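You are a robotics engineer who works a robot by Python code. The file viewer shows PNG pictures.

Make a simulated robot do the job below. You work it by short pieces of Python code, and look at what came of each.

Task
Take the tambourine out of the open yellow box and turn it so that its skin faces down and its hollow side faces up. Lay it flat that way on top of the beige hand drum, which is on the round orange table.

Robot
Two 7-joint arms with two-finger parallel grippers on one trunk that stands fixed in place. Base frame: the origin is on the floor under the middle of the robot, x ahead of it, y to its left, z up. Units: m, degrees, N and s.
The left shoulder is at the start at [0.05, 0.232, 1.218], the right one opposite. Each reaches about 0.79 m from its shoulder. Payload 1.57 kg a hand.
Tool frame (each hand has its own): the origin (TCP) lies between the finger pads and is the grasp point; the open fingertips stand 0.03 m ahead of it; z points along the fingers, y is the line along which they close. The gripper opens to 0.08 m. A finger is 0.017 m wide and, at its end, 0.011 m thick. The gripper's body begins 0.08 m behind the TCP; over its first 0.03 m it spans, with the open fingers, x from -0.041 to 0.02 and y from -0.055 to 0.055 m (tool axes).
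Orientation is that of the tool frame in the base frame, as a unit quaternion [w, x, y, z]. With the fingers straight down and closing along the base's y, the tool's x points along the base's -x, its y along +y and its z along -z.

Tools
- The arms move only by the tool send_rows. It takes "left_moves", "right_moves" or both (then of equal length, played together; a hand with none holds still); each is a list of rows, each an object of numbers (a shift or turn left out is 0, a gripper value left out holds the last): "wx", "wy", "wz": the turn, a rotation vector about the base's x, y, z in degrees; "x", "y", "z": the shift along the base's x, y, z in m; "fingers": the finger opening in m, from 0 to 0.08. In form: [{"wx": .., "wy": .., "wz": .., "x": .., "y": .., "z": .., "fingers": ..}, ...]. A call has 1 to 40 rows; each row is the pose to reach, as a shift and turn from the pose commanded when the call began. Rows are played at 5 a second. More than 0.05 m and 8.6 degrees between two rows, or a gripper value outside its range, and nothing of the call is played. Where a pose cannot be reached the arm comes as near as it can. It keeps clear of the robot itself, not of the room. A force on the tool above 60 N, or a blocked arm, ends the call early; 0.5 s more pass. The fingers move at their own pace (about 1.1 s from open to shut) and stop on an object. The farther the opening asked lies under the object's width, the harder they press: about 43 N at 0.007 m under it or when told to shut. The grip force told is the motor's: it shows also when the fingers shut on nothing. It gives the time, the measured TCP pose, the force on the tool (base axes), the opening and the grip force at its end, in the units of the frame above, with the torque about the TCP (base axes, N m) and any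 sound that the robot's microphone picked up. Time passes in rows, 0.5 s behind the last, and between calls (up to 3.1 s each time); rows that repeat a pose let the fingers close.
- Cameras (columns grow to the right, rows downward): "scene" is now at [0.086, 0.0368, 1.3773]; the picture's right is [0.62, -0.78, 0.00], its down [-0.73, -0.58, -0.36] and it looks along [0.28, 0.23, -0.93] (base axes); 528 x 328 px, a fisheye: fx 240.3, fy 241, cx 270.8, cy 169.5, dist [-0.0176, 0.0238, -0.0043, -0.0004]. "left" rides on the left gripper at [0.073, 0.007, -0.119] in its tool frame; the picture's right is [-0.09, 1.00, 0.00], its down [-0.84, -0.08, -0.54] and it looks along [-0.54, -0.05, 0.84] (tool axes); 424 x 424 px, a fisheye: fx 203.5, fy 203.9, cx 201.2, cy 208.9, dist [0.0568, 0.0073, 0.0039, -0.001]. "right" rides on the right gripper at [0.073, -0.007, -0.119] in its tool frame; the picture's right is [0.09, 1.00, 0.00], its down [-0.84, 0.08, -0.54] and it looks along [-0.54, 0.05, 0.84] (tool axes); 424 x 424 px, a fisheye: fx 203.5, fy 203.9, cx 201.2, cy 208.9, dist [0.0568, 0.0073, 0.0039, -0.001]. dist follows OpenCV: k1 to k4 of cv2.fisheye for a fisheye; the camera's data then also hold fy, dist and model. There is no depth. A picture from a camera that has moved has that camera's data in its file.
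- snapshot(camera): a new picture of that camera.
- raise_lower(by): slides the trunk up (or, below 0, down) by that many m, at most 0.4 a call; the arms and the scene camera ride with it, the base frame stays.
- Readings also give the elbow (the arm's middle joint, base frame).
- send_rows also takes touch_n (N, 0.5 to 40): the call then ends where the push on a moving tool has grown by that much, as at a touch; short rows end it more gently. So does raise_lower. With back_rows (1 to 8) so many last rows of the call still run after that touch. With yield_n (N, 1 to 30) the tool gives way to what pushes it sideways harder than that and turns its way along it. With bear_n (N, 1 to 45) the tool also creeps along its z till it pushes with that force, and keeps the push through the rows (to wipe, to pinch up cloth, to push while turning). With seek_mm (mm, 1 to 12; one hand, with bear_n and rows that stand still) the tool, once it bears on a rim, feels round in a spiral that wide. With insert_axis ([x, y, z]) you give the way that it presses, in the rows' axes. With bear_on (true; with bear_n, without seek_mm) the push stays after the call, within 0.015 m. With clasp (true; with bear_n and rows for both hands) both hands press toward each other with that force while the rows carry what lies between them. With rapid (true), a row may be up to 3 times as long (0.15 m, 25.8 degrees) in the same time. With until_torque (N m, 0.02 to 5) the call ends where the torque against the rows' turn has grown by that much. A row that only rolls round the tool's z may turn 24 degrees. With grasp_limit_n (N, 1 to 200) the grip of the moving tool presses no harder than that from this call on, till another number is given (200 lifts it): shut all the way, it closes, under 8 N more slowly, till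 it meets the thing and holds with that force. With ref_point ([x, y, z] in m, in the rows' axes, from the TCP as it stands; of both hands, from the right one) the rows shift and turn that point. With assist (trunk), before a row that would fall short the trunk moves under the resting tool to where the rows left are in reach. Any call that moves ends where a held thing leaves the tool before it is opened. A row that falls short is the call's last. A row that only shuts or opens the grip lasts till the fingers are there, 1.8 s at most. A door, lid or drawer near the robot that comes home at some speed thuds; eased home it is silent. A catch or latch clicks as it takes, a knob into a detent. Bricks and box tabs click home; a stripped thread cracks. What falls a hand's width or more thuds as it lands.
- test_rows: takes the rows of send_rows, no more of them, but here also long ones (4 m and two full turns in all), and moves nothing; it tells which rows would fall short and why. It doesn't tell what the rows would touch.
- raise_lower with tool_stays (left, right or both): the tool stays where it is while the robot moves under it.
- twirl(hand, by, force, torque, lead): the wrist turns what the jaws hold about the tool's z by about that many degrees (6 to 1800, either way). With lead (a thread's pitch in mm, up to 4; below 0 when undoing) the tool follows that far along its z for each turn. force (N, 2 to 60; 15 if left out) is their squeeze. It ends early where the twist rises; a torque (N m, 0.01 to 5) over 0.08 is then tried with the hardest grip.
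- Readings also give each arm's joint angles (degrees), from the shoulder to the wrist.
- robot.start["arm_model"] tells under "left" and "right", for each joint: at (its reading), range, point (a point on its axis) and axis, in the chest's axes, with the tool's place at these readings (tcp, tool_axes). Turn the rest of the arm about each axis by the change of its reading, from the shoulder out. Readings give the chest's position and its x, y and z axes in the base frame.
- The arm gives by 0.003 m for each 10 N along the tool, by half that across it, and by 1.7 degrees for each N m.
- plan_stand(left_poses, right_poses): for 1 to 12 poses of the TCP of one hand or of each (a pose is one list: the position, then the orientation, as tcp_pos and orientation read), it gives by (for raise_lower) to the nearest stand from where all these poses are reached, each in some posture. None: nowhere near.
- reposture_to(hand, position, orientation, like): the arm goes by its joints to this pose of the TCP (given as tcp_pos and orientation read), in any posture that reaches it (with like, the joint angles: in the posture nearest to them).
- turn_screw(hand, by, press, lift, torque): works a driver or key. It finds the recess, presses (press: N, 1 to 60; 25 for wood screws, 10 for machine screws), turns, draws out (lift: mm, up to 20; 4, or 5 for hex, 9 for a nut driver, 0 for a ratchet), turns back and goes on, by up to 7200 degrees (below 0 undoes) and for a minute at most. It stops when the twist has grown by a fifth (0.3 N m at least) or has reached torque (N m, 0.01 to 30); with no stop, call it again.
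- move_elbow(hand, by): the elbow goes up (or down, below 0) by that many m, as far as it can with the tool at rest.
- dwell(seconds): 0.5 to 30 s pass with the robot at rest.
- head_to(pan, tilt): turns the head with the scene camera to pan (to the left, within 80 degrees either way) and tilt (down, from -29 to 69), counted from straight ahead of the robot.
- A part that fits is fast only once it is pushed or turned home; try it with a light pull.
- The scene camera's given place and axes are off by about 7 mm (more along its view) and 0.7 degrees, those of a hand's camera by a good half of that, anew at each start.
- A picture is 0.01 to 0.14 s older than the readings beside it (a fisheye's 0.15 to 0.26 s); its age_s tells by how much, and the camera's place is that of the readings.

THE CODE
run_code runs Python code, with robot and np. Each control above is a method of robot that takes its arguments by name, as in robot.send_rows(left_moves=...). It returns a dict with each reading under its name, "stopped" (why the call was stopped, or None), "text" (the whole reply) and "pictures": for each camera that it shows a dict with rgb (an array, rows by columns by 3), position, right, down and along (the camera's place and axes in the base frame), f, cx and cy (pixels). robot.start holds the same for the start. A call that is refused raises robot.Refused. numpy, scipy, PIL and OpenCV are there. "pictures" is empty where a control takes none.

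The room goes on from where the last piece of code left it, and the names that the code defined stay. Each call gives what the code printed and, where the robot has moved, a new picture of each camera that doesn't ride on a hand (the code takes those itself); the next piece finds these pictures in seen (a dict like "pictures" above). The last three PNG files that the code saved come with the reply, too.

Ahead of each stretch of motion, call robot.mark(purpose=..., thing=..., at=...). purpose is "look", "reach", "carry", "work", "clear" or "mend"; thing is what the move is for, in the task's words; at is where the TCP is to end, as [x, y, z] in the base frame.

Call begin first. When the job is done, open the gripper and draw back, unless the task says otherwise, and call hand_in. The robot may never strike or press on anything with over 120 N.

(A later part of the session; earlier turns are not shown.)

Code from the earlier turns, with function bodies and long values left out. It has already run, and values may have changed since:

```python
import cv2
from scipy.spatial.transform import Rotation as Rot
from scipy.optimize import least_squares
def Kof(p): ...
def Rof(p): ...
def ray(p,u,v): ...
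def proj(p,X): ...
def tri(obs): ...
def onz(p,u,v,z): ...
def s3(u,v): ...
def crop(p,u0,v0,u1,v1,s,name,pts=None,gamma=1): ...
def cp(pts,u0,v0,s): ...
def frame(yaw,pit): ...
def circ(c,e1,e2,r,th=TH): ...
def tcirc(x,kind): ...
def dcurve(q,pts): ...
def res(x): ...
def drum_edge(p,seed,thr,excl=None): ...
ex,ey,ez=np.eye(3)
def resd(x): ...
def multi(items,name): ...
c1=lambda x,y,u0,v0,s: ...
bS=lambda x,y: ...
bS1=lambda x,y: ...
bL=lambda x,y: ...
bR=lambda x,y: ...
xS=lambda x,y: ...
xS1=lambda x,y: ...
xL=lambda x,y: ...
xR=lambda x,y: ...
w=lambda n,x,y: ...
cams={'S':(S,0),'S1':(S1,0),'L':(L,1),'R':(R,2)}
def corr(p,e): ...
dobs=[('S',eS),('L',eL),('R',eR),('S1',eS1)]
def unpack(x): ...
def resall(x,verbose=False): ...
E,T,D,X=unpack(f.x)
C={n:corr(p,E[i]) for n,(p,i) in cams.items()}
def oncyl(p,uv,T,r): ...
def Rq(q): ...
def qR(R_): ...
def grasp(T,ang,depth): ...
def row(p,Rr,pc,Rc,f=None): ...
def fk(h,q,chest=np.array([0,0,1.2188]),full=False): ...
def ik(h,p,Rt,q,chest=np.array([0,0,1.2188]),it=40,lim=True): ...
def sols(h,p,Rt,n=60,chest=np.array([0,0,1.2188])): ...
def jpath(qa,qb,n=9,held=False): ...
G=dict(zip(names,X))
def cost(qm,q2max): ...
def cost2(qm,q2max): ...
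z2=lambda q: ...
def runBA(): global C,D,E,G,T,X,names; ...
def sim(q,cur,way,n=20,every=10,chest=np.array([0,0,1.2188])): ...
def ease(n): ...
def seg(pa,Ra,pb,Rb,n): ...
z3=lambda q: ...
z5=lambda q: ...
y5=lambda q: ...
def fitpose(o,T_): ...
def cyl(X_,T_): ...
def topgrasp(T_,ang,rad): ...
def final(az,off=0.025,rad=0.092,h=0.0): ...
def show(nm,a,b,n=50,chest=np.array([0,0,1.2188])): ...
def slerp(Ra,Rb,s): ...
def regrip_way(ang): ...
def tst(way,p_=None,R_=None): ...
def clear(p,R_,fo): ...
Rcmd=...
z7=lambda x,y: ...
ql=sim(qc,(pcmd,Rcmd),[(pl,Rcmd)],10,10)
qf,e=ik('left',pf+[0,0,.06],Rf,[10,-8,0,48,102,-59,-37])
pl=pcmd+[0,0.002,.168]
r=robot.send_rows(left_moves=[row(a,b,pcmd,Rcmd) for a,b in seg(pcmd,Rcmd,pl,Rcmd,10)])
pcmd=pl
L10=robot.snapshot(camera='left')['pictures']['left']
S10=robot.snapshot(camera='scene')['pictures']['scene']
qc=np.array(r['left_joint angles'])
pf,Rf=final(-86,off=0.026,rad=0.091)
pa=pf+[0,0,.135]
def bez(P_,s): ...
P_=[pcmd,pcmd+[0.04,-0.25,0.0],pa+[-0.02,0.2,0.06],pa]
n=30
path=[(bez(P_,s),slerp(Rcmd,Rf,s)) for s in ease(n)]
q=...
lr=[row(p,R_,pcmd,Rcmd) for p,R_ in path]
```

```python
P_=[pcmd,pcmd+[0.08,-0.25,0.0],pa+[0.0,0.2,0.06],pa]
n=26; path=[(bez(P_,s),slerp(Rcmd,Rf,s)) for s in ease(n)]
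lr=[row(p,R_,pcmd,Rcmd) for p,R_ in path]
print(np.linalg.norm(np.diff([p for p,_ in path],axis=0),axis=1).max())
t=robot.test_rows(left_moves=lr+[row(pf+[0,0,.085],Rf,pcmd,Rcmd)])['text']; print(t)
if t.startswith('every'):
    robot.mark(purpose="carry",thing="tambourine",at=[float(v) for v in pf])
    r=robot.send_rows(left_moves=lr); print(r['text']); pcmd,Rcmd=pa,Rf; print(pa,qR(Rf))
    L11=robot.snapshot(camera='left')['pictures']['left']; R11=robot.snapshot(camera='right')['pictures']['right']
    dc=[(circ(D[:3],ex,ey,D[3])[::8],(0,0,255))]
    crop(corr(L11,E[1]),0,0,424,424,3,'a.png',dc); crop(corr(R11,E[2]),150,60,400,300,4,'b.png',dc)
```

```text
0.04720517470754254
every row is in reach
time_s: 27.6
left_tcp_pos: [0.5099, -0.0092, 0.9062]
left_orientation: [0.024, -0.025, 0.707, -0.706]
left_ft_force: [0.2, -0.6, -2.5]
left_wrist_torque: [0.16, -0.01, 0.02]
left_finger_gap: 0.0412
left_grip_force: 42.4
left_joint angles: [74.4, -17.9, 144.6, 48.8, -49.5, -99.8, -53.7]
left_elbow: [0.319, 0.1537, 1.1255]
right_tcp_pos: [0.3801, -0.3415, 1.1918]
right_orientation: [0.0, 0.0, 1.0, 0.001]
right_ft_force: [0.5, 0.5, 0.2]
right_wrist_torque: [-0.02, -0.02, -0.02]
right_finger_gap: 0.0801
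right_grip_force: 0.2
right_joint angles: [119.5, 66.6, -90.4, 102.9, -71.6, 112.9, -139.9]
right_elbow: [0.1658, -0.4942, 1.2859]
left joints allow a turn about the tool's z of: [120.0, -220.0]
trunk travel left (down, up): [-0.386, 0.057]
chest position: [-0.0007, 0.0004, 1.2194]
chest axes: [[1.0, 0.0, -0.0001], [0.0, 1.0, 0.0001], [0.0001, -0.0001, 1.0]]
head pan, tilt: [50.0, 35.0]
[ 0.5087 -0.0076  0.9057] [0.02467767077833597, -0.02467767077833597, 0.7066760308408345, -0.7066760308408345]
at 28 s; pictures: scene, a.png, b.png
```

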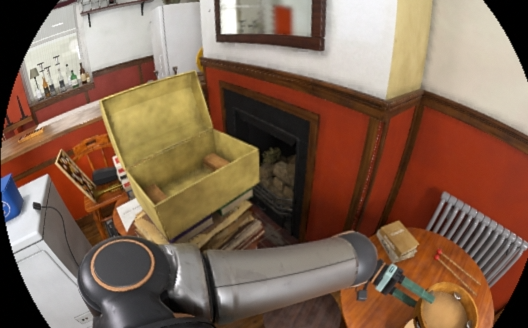

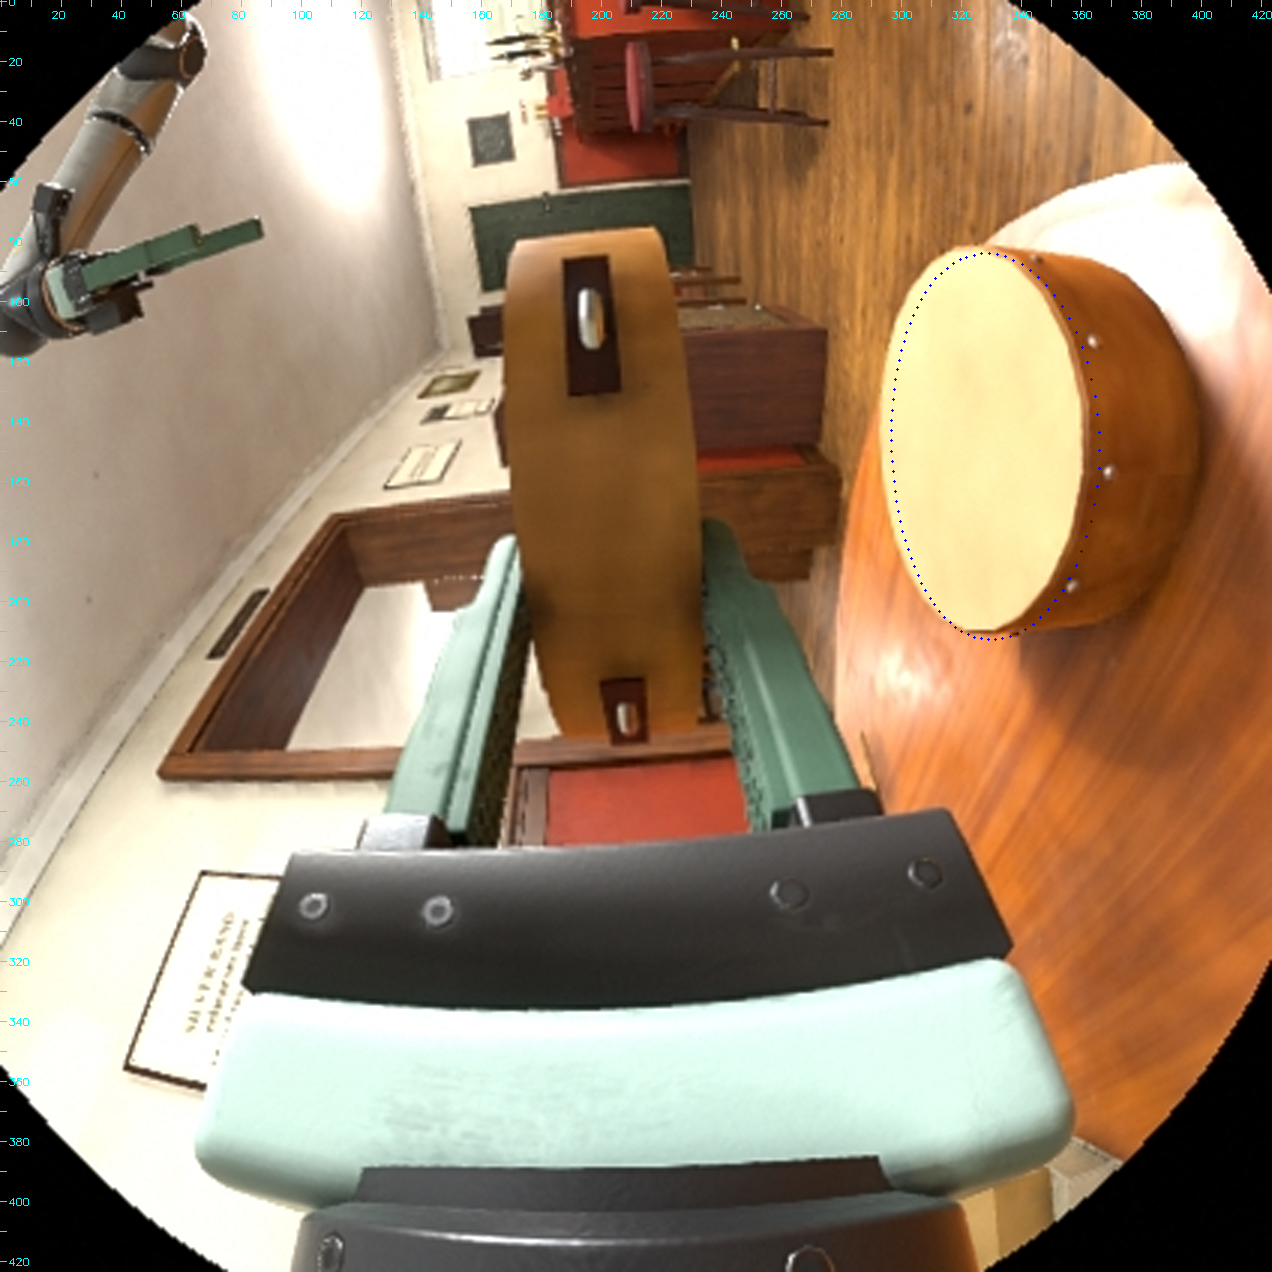

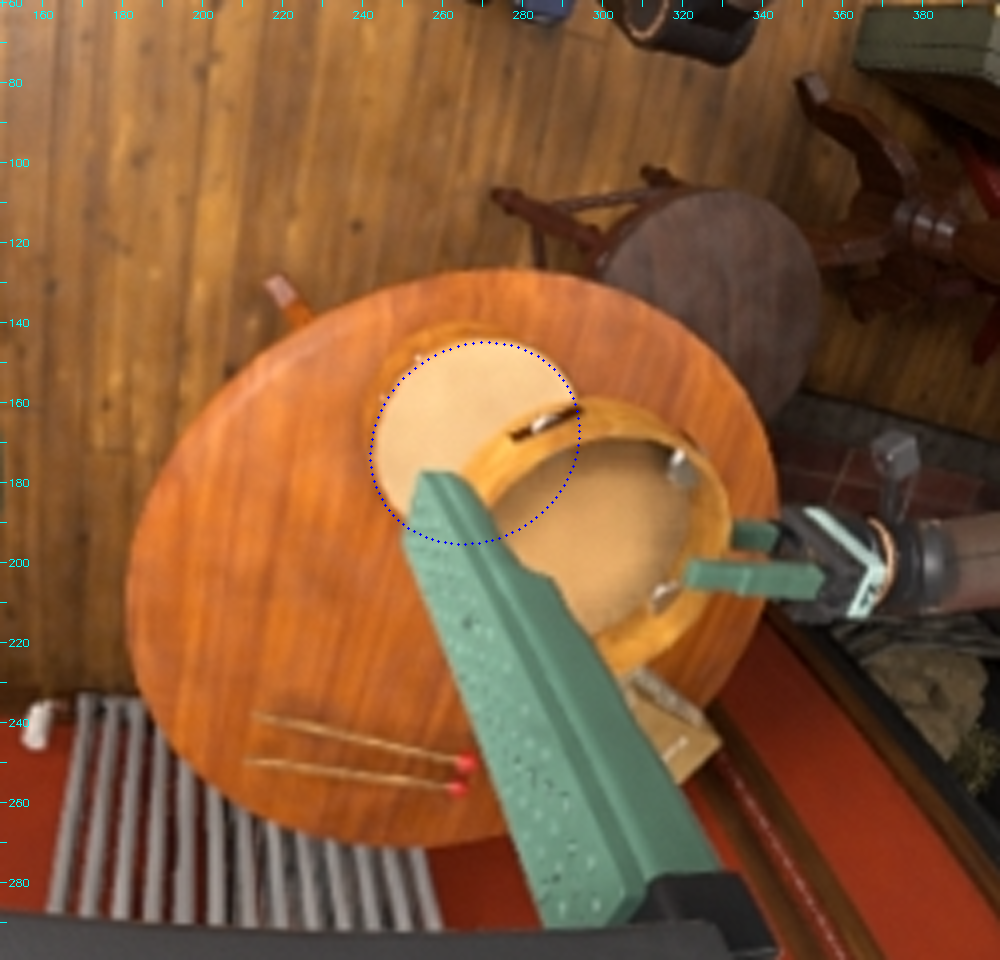

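```python
cams['L11']=(L11,1)
def edge(p,seed,thr,box,step=25):
    u0,v0,u1,v1=box; s=4
    b=cv2.resize(p['rgb'][v0:v1,u0:u1].astype(np.float32),None,fx=s,fy=s,interpolation=cv2.INTER_CUBIC)
    m=(b[...,1]>thr).astype(np.uint8); m=cv2.morphologyEx(m,cv2.MORPH_OPEN,cv2.getStructuringElement(cv2.MORPH_ELLIPSE,(41,41)))
    n,lab=cv2.connectedComponents(m); m=(lab==lab[(seed[1]-v0)*s,(seed[0]-u0)*s]).astype(np.uint8)
    return cp(max(cv2.findContours(m,cv2.RETR_EXTERNAL,cv2.CHAIN_APPROX_NONE)[0],key=len)[:,0,:][::step],u0,v0,s)
e11=edge(L11,(328,145),190,(280,70,380,225),50); e11=e11[e11[:,1]>86]
dobs=[d for d in dobs if d[0]!='L11']+[('L11',e11)]
import io,contextlib
with contextlib.redirect_stdout(io.StringIO()): runBA()
print(D,E,np.round(dcurve(proj(C['L11'],circ(D[:3],ex,ey,D[3])),e11),1))
for rad in [D[3],0.085]:
    g=least_squares(lambda x:dcurve(proj(C['L11'],circ(x,ex,ey,rad)),e11),D[:3],x_scale=.01); print(rad,g.x,np.std(g.fun))
eb=cp([(1140,275),(1175,330),(1197,420),(1196,490),(1170,570),(1130,610)],0,0,3)
g=least_squares(lambda x:dcurve(proj(C['L11'],circ(np.array([D[0],D[1],x[0]]),ex,ey,x[1])),eb),[.69,.084],x_scale=.01); print('foot',g.x)
pc=np.array(r['left_tcp_pos']); Rc=Rq(r['left_orientation'])
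# held pose, tool frame
z10=lambda q: cp(q,60,0,4)
up=z10([(437,350),(430,420),(432,520),(438,620),(449,720),(467,830),(492,930)]); lo=z10([(657,350),(668,420),(680,520),(690,620),(696,720),(697,830),(695,930)])
ends=z10([(545,309),(540,987)])
def held(x,d): 
    Rm=Rc*Rot.from_rotvec([x[3],0,x[4]]); M=Rm.as_matrix(); return circ(pc+Rc.apply(x[:3])+M[:,1]*d,M[:,0],M[:,2],T[5])
def rs(x):
    m=proj(C['L11'],held(x,0)); m2=proj(C['L11'],held(x,-.014))
    return np.concatenate([dcurve(proj(C['L11'],held(x,-.021))[400:],up),dcurve(proj(C['L11'],held(x,.021))[400:],lo),[m[:,1].min()-ends[0,1],m2[:,1].max()-ends[1,1]]])
g=least_squares(rs,[0,0,.091,0,0],x_scale=.01); H=g.x; print('held',H[:3],np.degrees(H[3:]),np.std(g.fun))
crop(C['L11'],140,50,424,290,4,'a.png',[(circ(D[:3],ex,ey,D[3])[::8],(0,0,255)),(held(H,-.021)[::8],(255,0,0)),(held(H,.021)[::8],(255,0,0))])
crop(corr(R11,E[2]),220,120,380,260,6,'b.png',[(circ(D[:3],ex,ey,D[3])[::8],(0,0,255)),(held(H,-.021)[::8],(255,0,0))])
```

```text
[ 0.5153 -0.1262  0.7571  0.0825] [[ 0.0038 -0.0046 -0.005   0.0065 -0.0118 -0.0028]
 [-0.0033  0.     -0.0057 -0.0069 -0.0069  0.0039]
 [ 0.0012  0.0017  0.0017 -0.008  -0.0051 -0.0068]] [ 0.1 -0.1  0.2  0.6  0.4  0.3  0.5  0.3  0.1 -0.3 -0.6 -0.6 -0.2 -0.1
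  0.2  0.1 -0.2  0.4  0.1 -0.3 -0.  -0.3]
0.08249444551900814 [ 0.5151 -0.1263  0.7573] 0.294395543358688
0.085 [ 0.5179 -0.1335  0.7529] 0.29439554376669824
foot [0.7063 0.0886]
held [-0.     -0.0015  0.0898] [-0.1379  0.0823] 0.40075669222147053
at 28 s; pictures: a.png, b.png
```

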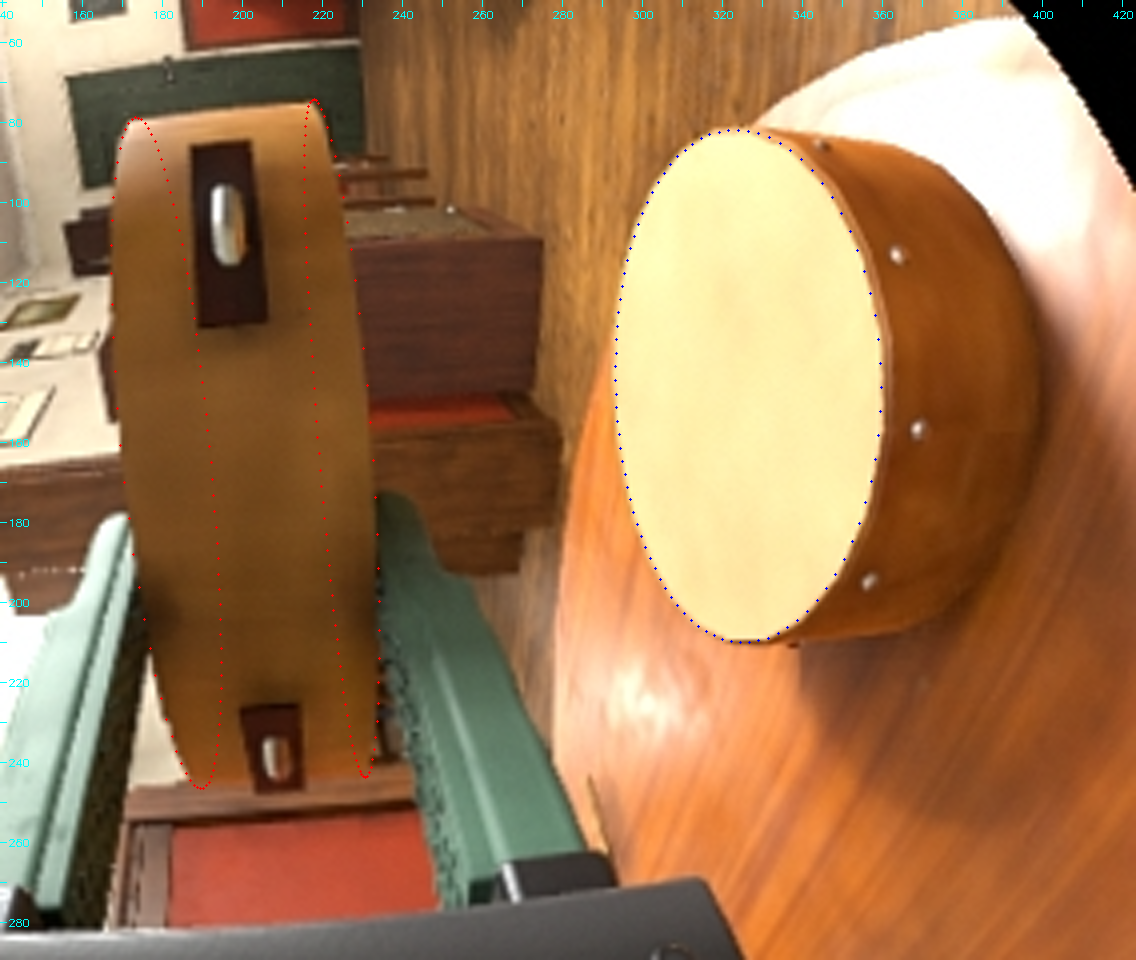

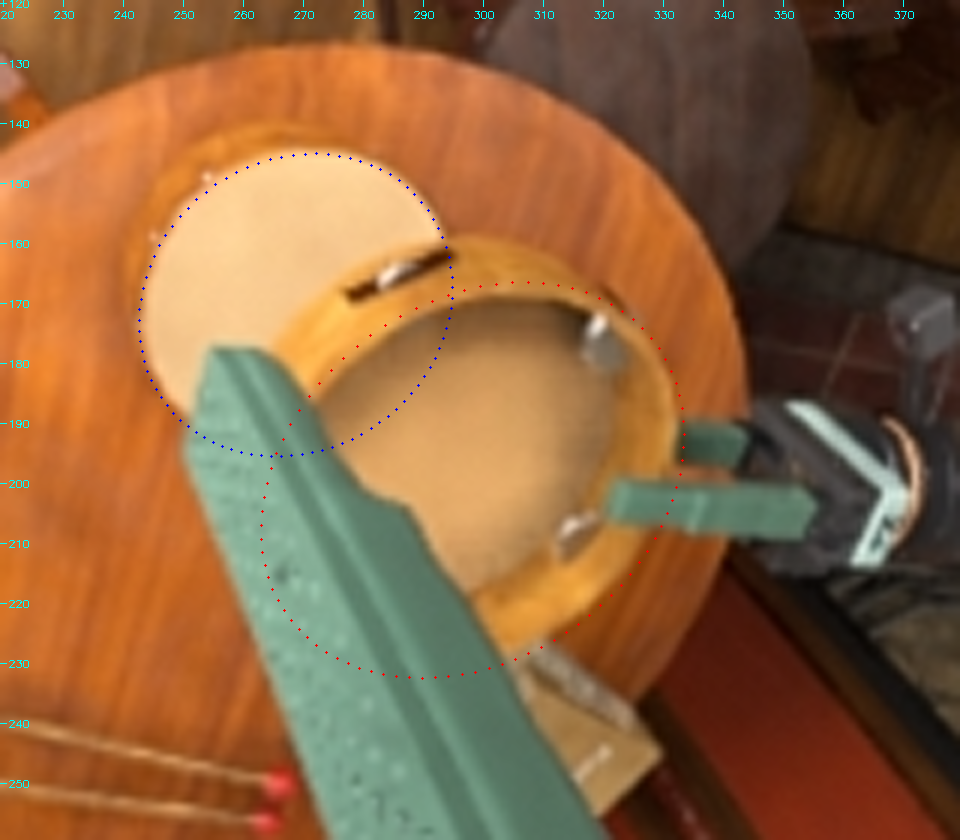

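```python
pf,Rf=final(-86,off=0.029,rad=0.09,h=0.001)
robot.mark(purpose="carry",thing="tambourine",at=[float(v) for v in pf])
r=robot.raise_lower(by=-0.10); print(r['text']); print(pf)
L12=robot.snapshot(camera='left')['pictures']['left']; R12=robot.snapshot(camera='right')['pictures']['right']
dc=[(circ(D[:3],ex,ey,D[3])[::8],(0,0,255))]
crop(corr(L12,E[1]),120,40,424,424,3,'a.png',dc); crop(corr(R12,E[2]),220,110,424,270,5,'b.png',dc)
```

```text
time_s: 29.3
left_tcp_pos: [0.5093, -0.0087, 0.806]
left_orientation: [0.023, -0.024, 0.707, -0.706]
left_ft_force: [-0.6, -0.3, -2.3]
left_wrist_torque: [0.17, 0.02, 0.05]
left_finger_gap: 0.0412
left_grip_force: 42.7
left_joint angles: [74.7, -17.7, 145.2, 49.0, -50.1, -99.8, -53.9]
left_elbow: [0.3196, 0.1557, 1.0284]
right_tcp_pos: [0.3799, -0.3418, 1.0922]
right_orientation: [0.0, 0.0, 1.0, 0.001]
right_ft_force: [-0.7, -0.6, 0.2]
right_wrist_torque: [-0.01, -0.02, 0.03]
right_finger_gap: 0.0801
right_grip_force: 0.0
right_joint angles: [120.8, 66.4, -91.7, 102.7, -71.1, 112.7, -140.0]
right_elbow: [0.1675, -0.4936, 1.1874]
trunk travel left (down, up): [-0.286, 0.157]
chest position: [0.0005, -0.0001, 1.1174]
chest axes: [[1.0, 0.0, -0.0002], [0.0, 1.0, -0.0001], [0.0002, 0.0001, 1.0]]
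head pan, tilt: [50.0, 35.0]
[ 0.507  -0.0075  0.7781]
at 29 s; pictures: scene, a.png, b.png
```

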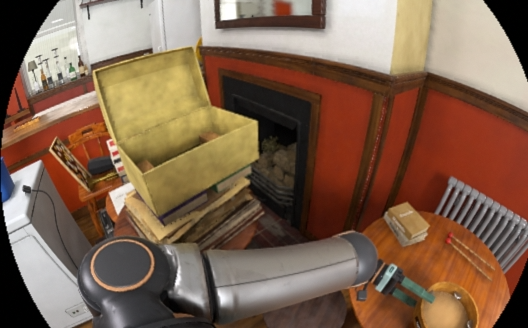

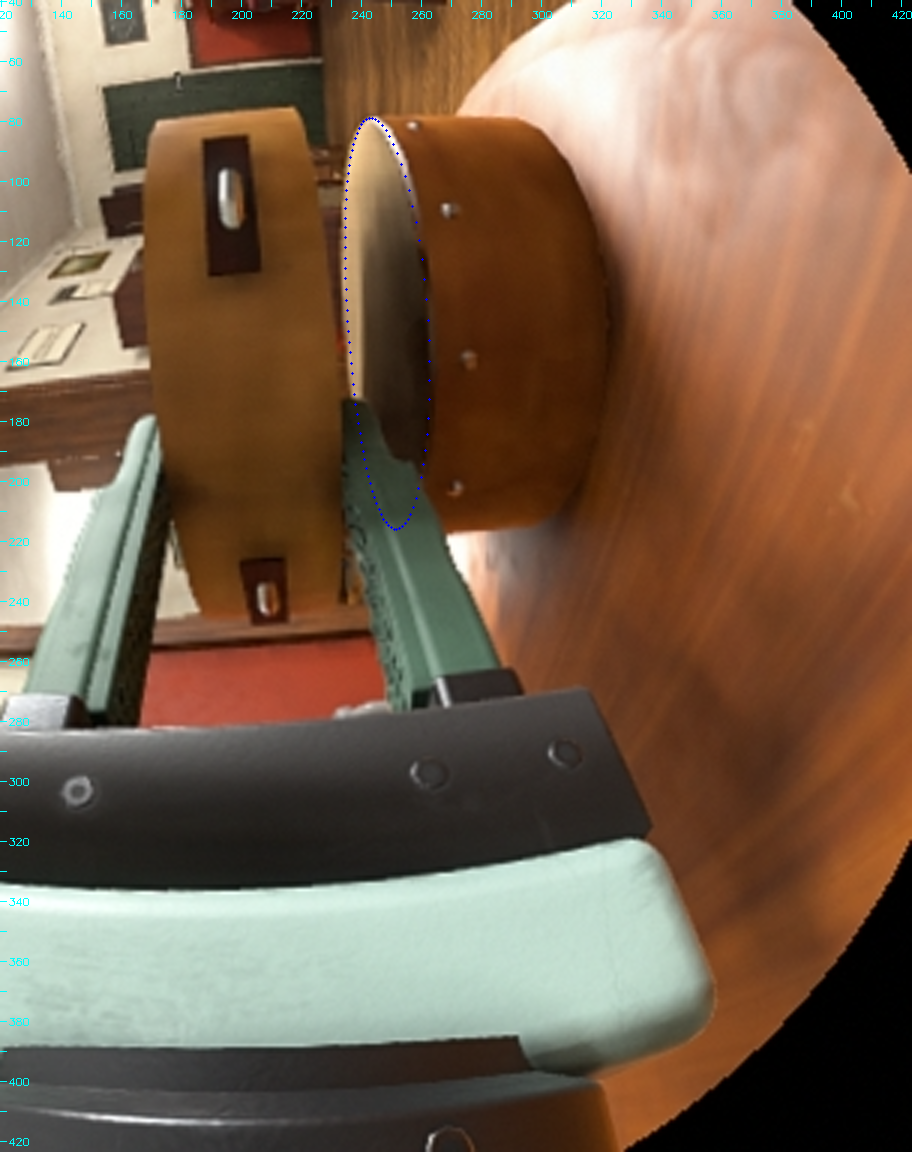

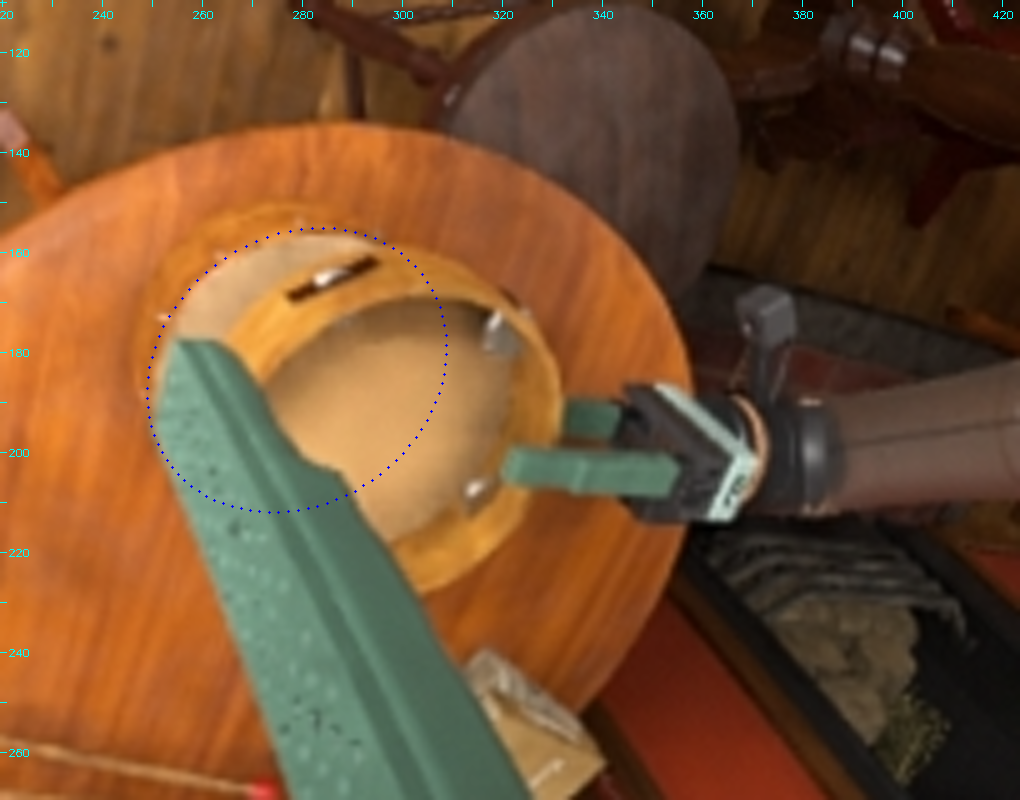

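```python
CL12=corr(L12,E[1]); rads=[]
for a,b in [((897,255),(449,209)),((919,429),(469,360)),((869,581),(457,487))]:
    X_,e=tri([(C['L11'],*c1(*a,140,50,4)),(CL12,*c1(*b,120,40,3))]); rads.append(np.hypot(*(X_-D[:3])[:2])); print(X_,rads[-1],e)
back=0.0015+float(np.clip(np.mean(rads)-0.086,0,0.006)); print(back)
zs=[.005,.010,.015,.020,.023,.025,.0265,.028,.0295,.031,.0325,.034,.0355]
lr=[dict(x=-0.002*min(1,z/.01),y=back*min(1,z/.01),z=-z) for z in zs]
t=robot.test_rows(left_moves=lr)['text']; print(t)
if t.startswith('every'):
    r=robot.send_rows(left_moves=lr,touch_n=2.0); print(r['text'])
    L13=robot.snapshot(camera='left')['pictures']['left']; R13=robot.snapshot(camera='right')['pictures']['right']
    crop(L13,120,40,360,300,4,'a.png'); crop(corr(R13,E[2]),220,110,424,270,5,'b.png',dc)
```

```text
[ 0.456  -0.0652  0.7473] 0.08510209064452202 [0.00046185091786523166, 0.0004618509178652842]
[ 0.4936 -0.0437  0.7463] 0.08531181679762831 [0.0009782699156009745, 0.0009782699156009283]
[ 0.538  -0.0444  0.7454] 0.0848920862512756 [0.0007744267190899852, 0.000774426719089907]
0.0015
every row is in reach
time_s: 32.1
left_tcp_pos: [0.5086, -0.006, 0.7773]
left_orientation: [0.022, -0.025, 0.707, -0.706]
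left_ft_force: [0.2, -1.0, 0.0]
left_wrist_torque: [0.07, 0.03, -0.01]
left_finger_gap: 0.0412
left_grip_force: 42.3
left_joint angles: [65.5, -17.3, 133.2, 38.9, -38.9, -99.5, -49.8]
left_elbow: [0.3039, 0.1582, 0.9845]
right_tcp_pos: [0.379, -0.3403, 1.092]
right_orientation: [0.0, 0.0, 1.0, 0.001]
right_ft_force: [-0.2, -0.3, 0.1]
right_wrist_torque: [0.0, -0.01, 0.0]
right_finger_gap: 0.0801
right_grip_force: 0.0
right_joint angles: [120.8, 66.5, -91.8, 102.8, -71.2, 112.6, -140.0]
right_elbow: [0.1652, -0.494, 1.1856]
left joints allow a turn about the tool's z of: [130.0, -220.0]
trunk travel left (down, up): [-0.286, 0.157]
chest position: [0.0004, -0.0001, 1.1171]
chest axes: [[1.0, 0.0, 0.0], [0.0, 1.0, 0.0], [0.0, 0.0, 1.0]]
head pan, tilt: [50.0, 35.0]
stopped in row 11 (left hand): the force on the tool changed by as much as was asked; the commanded pose now lies on the row's line, as far along as the tool got
at 32 s; pictures: scene, a.png, b.png
```

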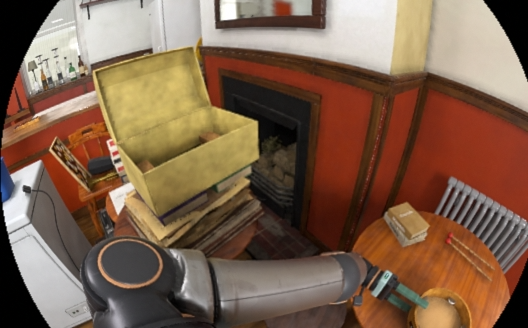

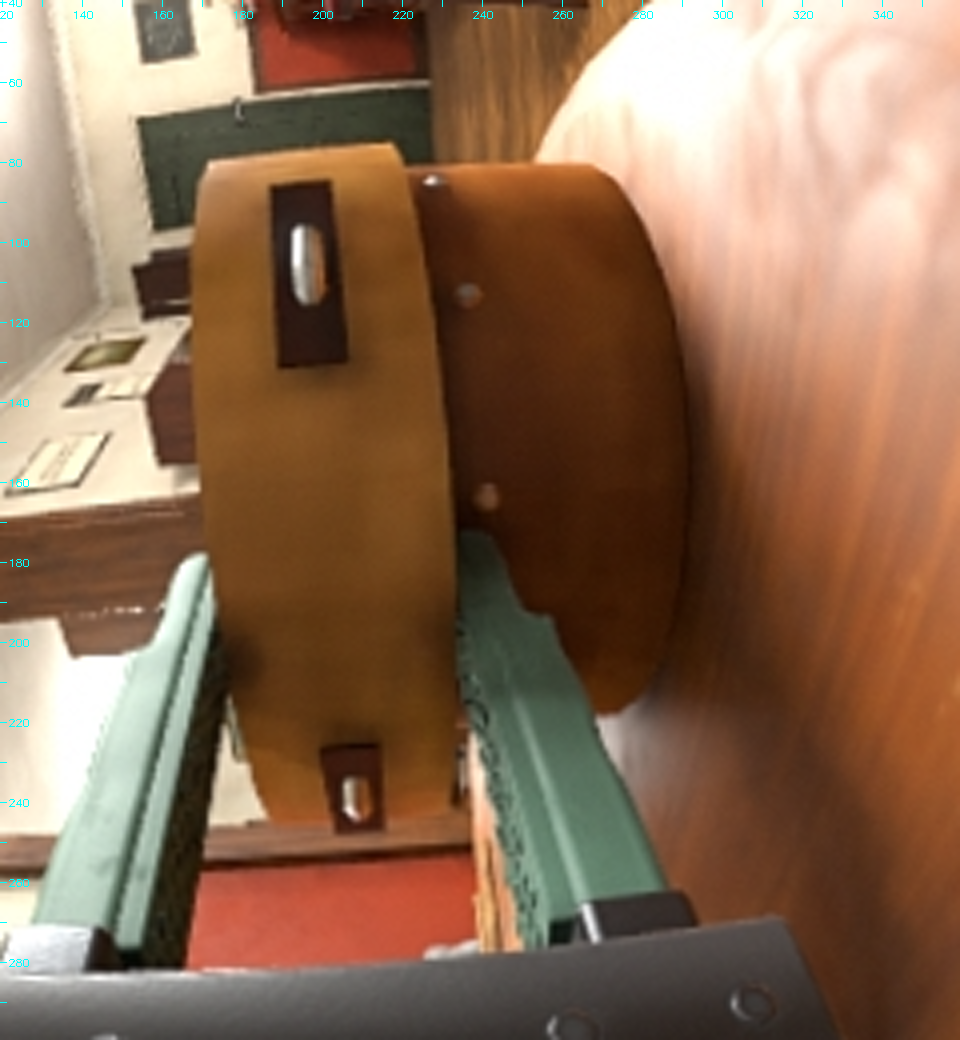

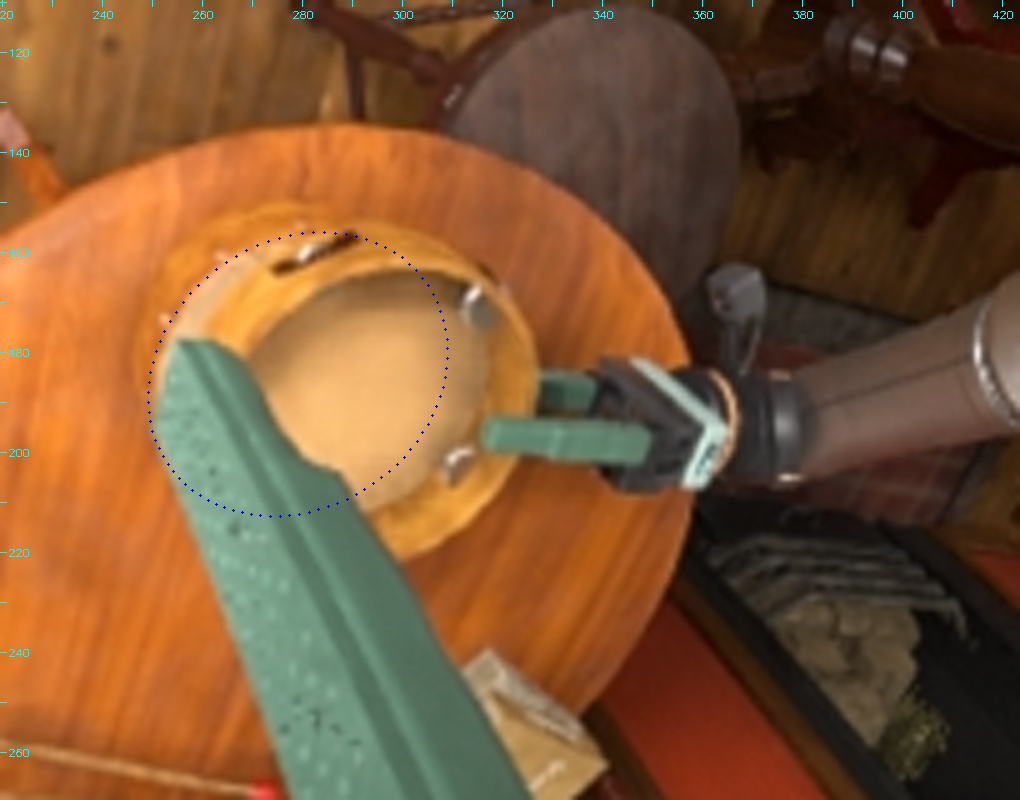

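```python
pc=np.array(r['left_tcp_pos']); zt=Rf.apply([0,0,1])
def sh(d,f=None):
    o=dict(x=float(d[0]),y=float(d[1]),z=float(d[2]))
    if f is not None: o['fingers']=f
    return o
dback=-zt*0.038+[0,0,0.002]
robot.mark(purpose="clear",thing="tambourine",at=[float(v) for v in pc+dback])
r=robot.send_rows(left_moves=[dict(fingers=0.056)]+[sh(dback*s) for s in ease(5)]); print(r['text'])
L14=robot.snapshot(camera='left')['pictures']['left']; R14=robot.snapshot(camera='right')['pictures']['right']
crop(L14,120,40,360,300,4,'a.png'); crop(corr(R14,E[2]),220,110,424,270,5,'b.png',dc)
```

```text
time_s: 33.9
left_tcp_pos: [0.5051, 0.0311, 0.7788]
left_orientation: [0.022, -0.025, 0.707, -0.706]
left_ft_force: [-0.1, 1.2, 0.3]
left_wrist_torque: [-0.02, 0.0, -0.02]
left_finger_gap: 0.0564
left_grip_force: 0.1
left_joint angles: [65.9, -14.8, 131.5, 42.0, -39.0, -104.7, -50.6]
left_elbow: [0.306, 0.1715, 0.9857]
right_tcp_pos: [0.379, -0.3403, 1.092]
right_orientation: [0.0, 0.0, 1.0, 0.001]
right_ft_force: [0.1, 1.4, -0.3]
right_wrist_torque: [-0.01, 0.02, 0.03]
right_finger_gap: 0.0801
right_grip_force: 0.1
right_joint angles: [120.8, 66.5, -91.7, 102.8, -71.2, 112.6, -140.0]
right_elbow: [0.1652, -0.494, 1.1856]
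left joints allow a turn about the tool's z of: [130.0, -220.0]
trunk travel left (down, up): [-0.286, 0.157]
chest position: [0.0004, -0.0001, 1.1171]
chest axes: [[1.0, 0.0, 0.0], [0.0, 1.0, -0.0001], [0.0, 0.0001, 1.0]]
head pan, tilt: [50.0, 35.0]
at 34 s; pictures: scene, a.png, b.png
```

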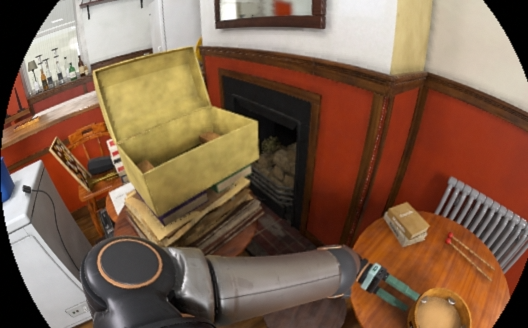

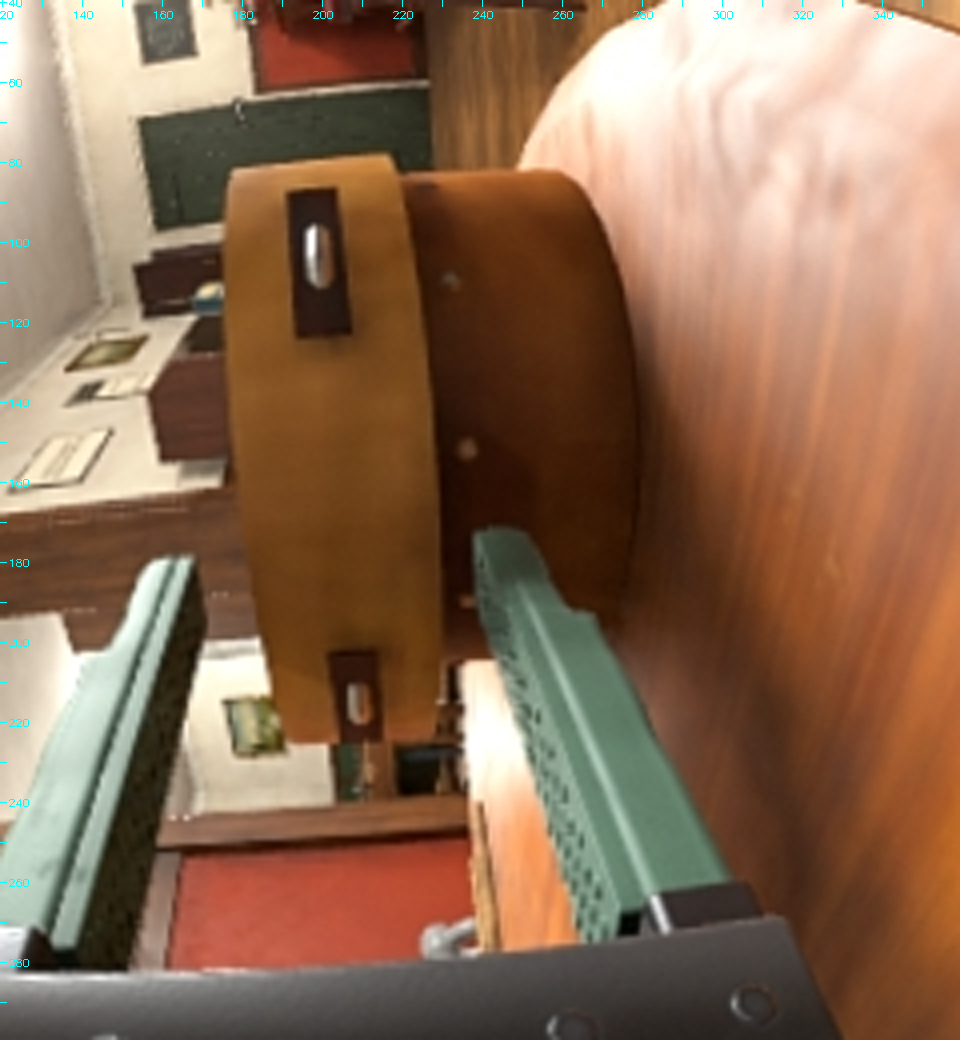

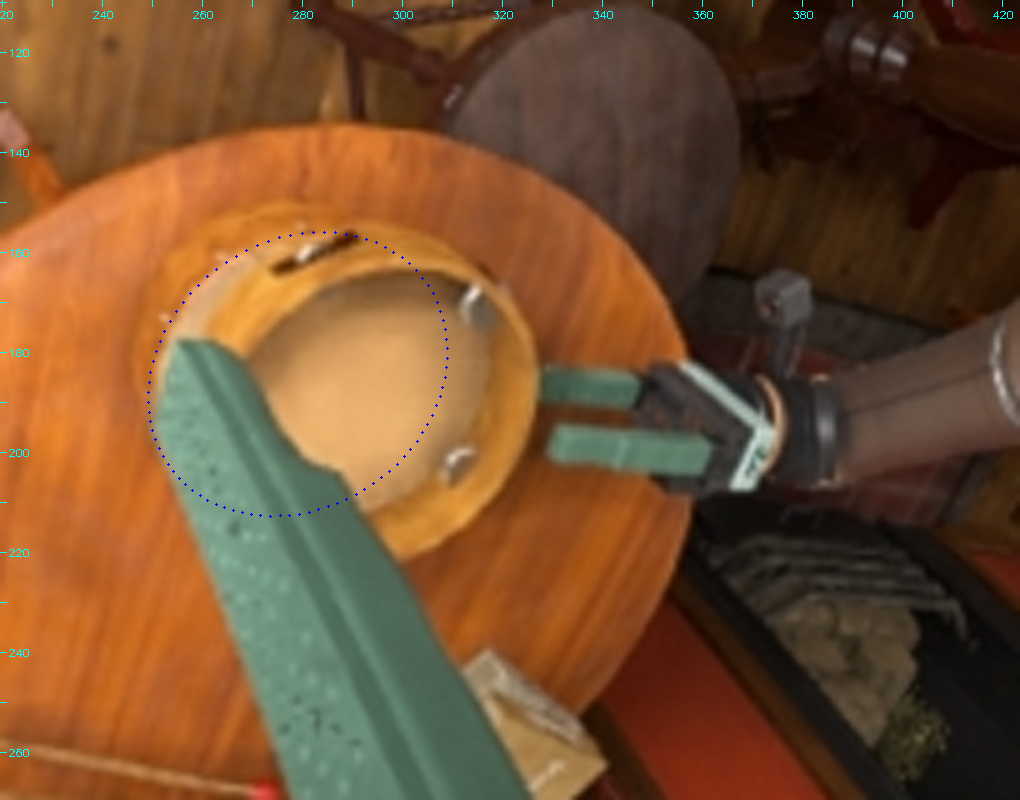

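```python
pc=np.array(r['left_tcp_pos']); goal=np.array([*D[:2],pc[2]])-zt*0.121; d=goal-pc; print(d)
robot.mark(purpose="work",thing="tambourine on the hand drum",at=[float(v) for v in goal])
r=robot.send_rows(left_moves=[sh(d*s,0.016) for s in [0.03,0.08,0.2,0.33,0.46,0.59,0.72,0.84,0.94,1.0]],touch_n=8); print(r['text'])
L15=robot.snapshot(camera='left')['pictures']['left']; R15=robot.snapshot(camera='right')['pictures']['right']
tc=[(circ(D[:3]+[0,0,.042],ex,ey,.09)[::8],(255,0,0))]
crop(corr(L15,E[1]),120,40,360,300,4,'a.png',tc); crop(corr(R15,E[2]),220,110,424,270,5,'b.png',dc+tc)
```

```text
[ 0.0018 -0.0366  0.    ]
time_s: 36.2
left_tcp_pos: [0.5078, -0.0051, 0.7788]
left_orientation: [0.022, -0.025, 0.707, -0.706]
left_ft_force: [-0.3, 0.3, -0.1]
left_wrist_torque: [0.0, -0.01, -0.01]
left_finger_gap: 0.0161
left_grip_force: 0.1
left_joint angles: [65.6, -17.9, 131.6, 40.3, -37.4, -100.6, -49.7]
left_elbow: [0.3048, 0.1562, 0.9862]
right_tcp_pos: [0.379, -0.3403, 1.092]
right_orientation: [0.0, 0.0, 1.0, 0.001]
right_ft_force: [-0.5, 0.1, -0.4]
right_wrist_torque: [-0.01, 0.03, -0.01]
right_finger_gap: 0.0801
right_grip_force: 0.1
right_joint angles: [120.8, 66.5, -91.7, 102.8, -71.2, 112.6, -140.0]
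right_elbow: [0.1652, -0.494, 1.1856]
left joints allow a turn about the tool's z of: [130.0, -220.0]
trunk travel left (down, up): [-0.286, 0.157]
chest position: [0.0004, -0.0001, 1.1171]
chest axes: [[1.0, 0.0, 0.0], [0.0, 1.0, 0.0], [0.0, 0.0, 1.0]]
head pan, tilt: [50.0, 35.0]
at 36 s; pictures: scene, a.png, b.png
```

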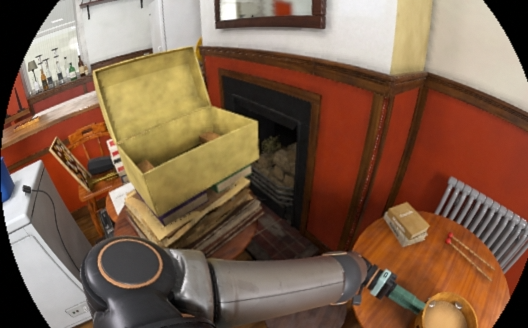

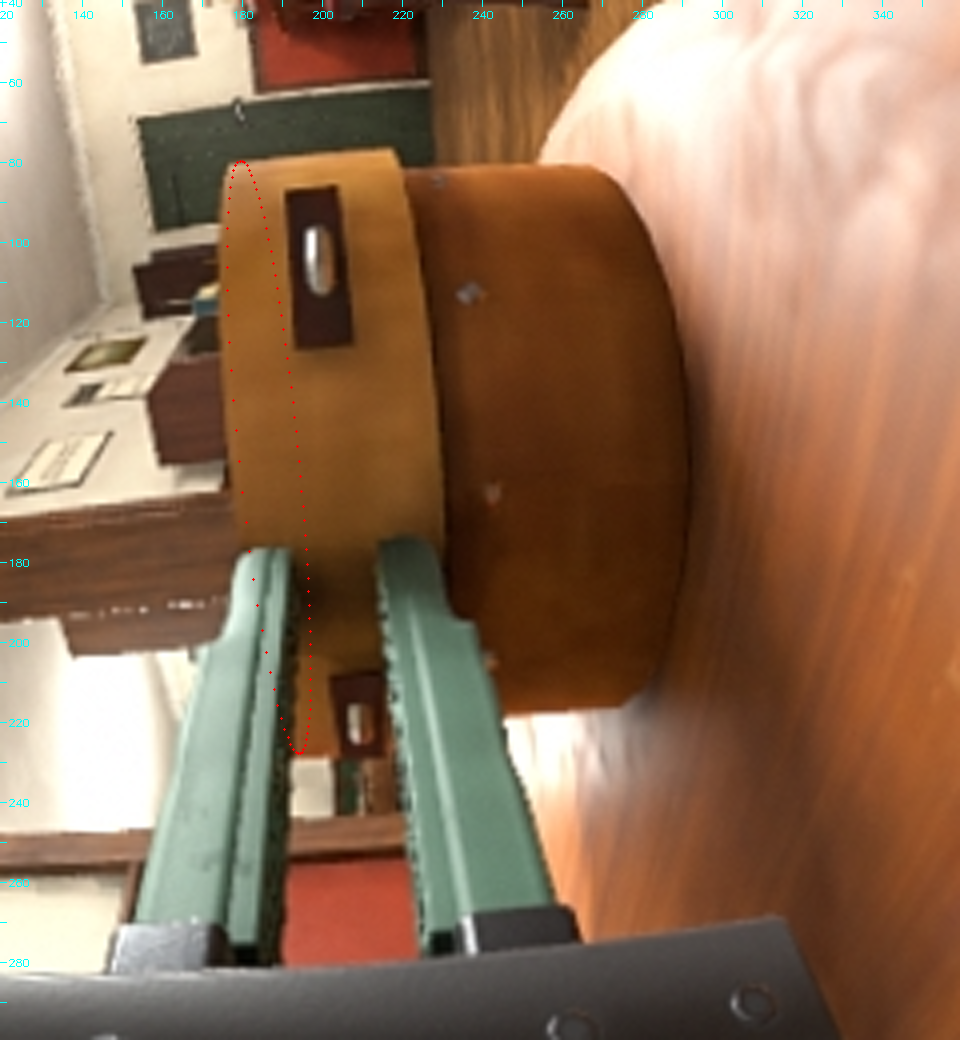

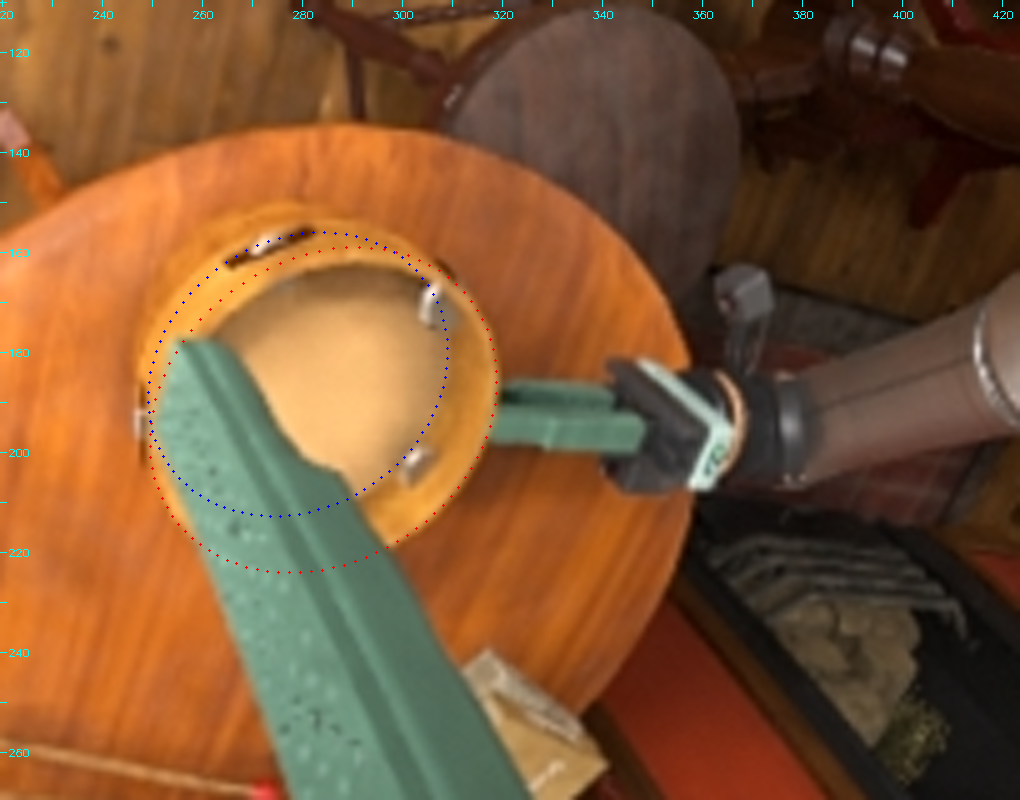

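```python
pc=np.array(r['left_tcp_pos']); d=-zt*0.10+[-0.01,0,0.09]; c_=-zt*0.06
lr=[sh(2*s*(1-s)*c_+s*s*d,0.016 if i<2 else 0.08) for i,s in enumerate(ease(8))]
t=robot.test_rows(left_moves=lr)['text']; print(t)
if t.startswith('every'):
    robot.mark(purpose="clear",thing="tambourine",at=[float(v) for v in pc+d])
    r=robot.send_rows(left_moves=lr); print(r['text'])
    L16=robot.snapshot(camera='left')['pictures']['left']; R16=robot.snapshot(camera='right')['pictures']['right']; S16=robot.snapshot(camera='scene')['pictures']['scene']
    crop(corr(L16,E[1]),140,40,380,280,4,'a.png',tc); crop(corr(R16,E[2]),180,110,424,310,4,'b.png',tc)
    crop(corr(S16,E[0]),0,0,528,328,3,'c.png',[(np.array([G[k] for k in ['boxft','boxfb','boxnt','boxnb','lid','bk1','bk2','m1','m2']]),(255,0,255))])
```

```text
every row is in reach
time_s: 38.3
left_tcp_pos: [0.4878, 0.094, 0.8683]
left_orientation: [0.023, -0.024, 0.709, -0.705]
left_ft_force: [-0.8, -1.2, -0.3]
left_wrist_torque: [-0.02, -0.02, -0.02]
left_finger_gap: 0.0793
left_grip_force: 0.0
left_joint angles: [87.6, -12.0, 145.2, 70.0, -60.8, -114.9, -60.6]
left_elbow: [0.3389, 0.1821, 1.0898]
right_tcp_pos: [0.379, -0.3402, 1.0921]
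right_orientation: [0.0, 0.0, 1.0, 0.001]
right_ft_force: [-0.3, 0.1, -1.1]
right_wrist_torque: [-0.01, -0.01, 0.02]
right_finger_gap: 0.0801
right_grip_force: 0.1
right_joint angles: [120.7, 66.5, -91.8, 102.9, -71.2, 112.5, -140.0]
right_elbow: [0.1676, -0.4924, 1.1874]
left joints allow a turn about the tool's z of: [110.0, -230.0]
trunk travel left (down, up): [-0.286, 0.157]
chest position: [0.0004, -0.0001, 1.1178]
chest axes: [[1.0, 0.0, 0.0], [0.0, 1.0, 0.0], [0.0, 0.0, 1.0]]
head pan, tilt: [50.0, 35.0]
at 38 s; pictures: scene, a.png, b.png, c.png
```

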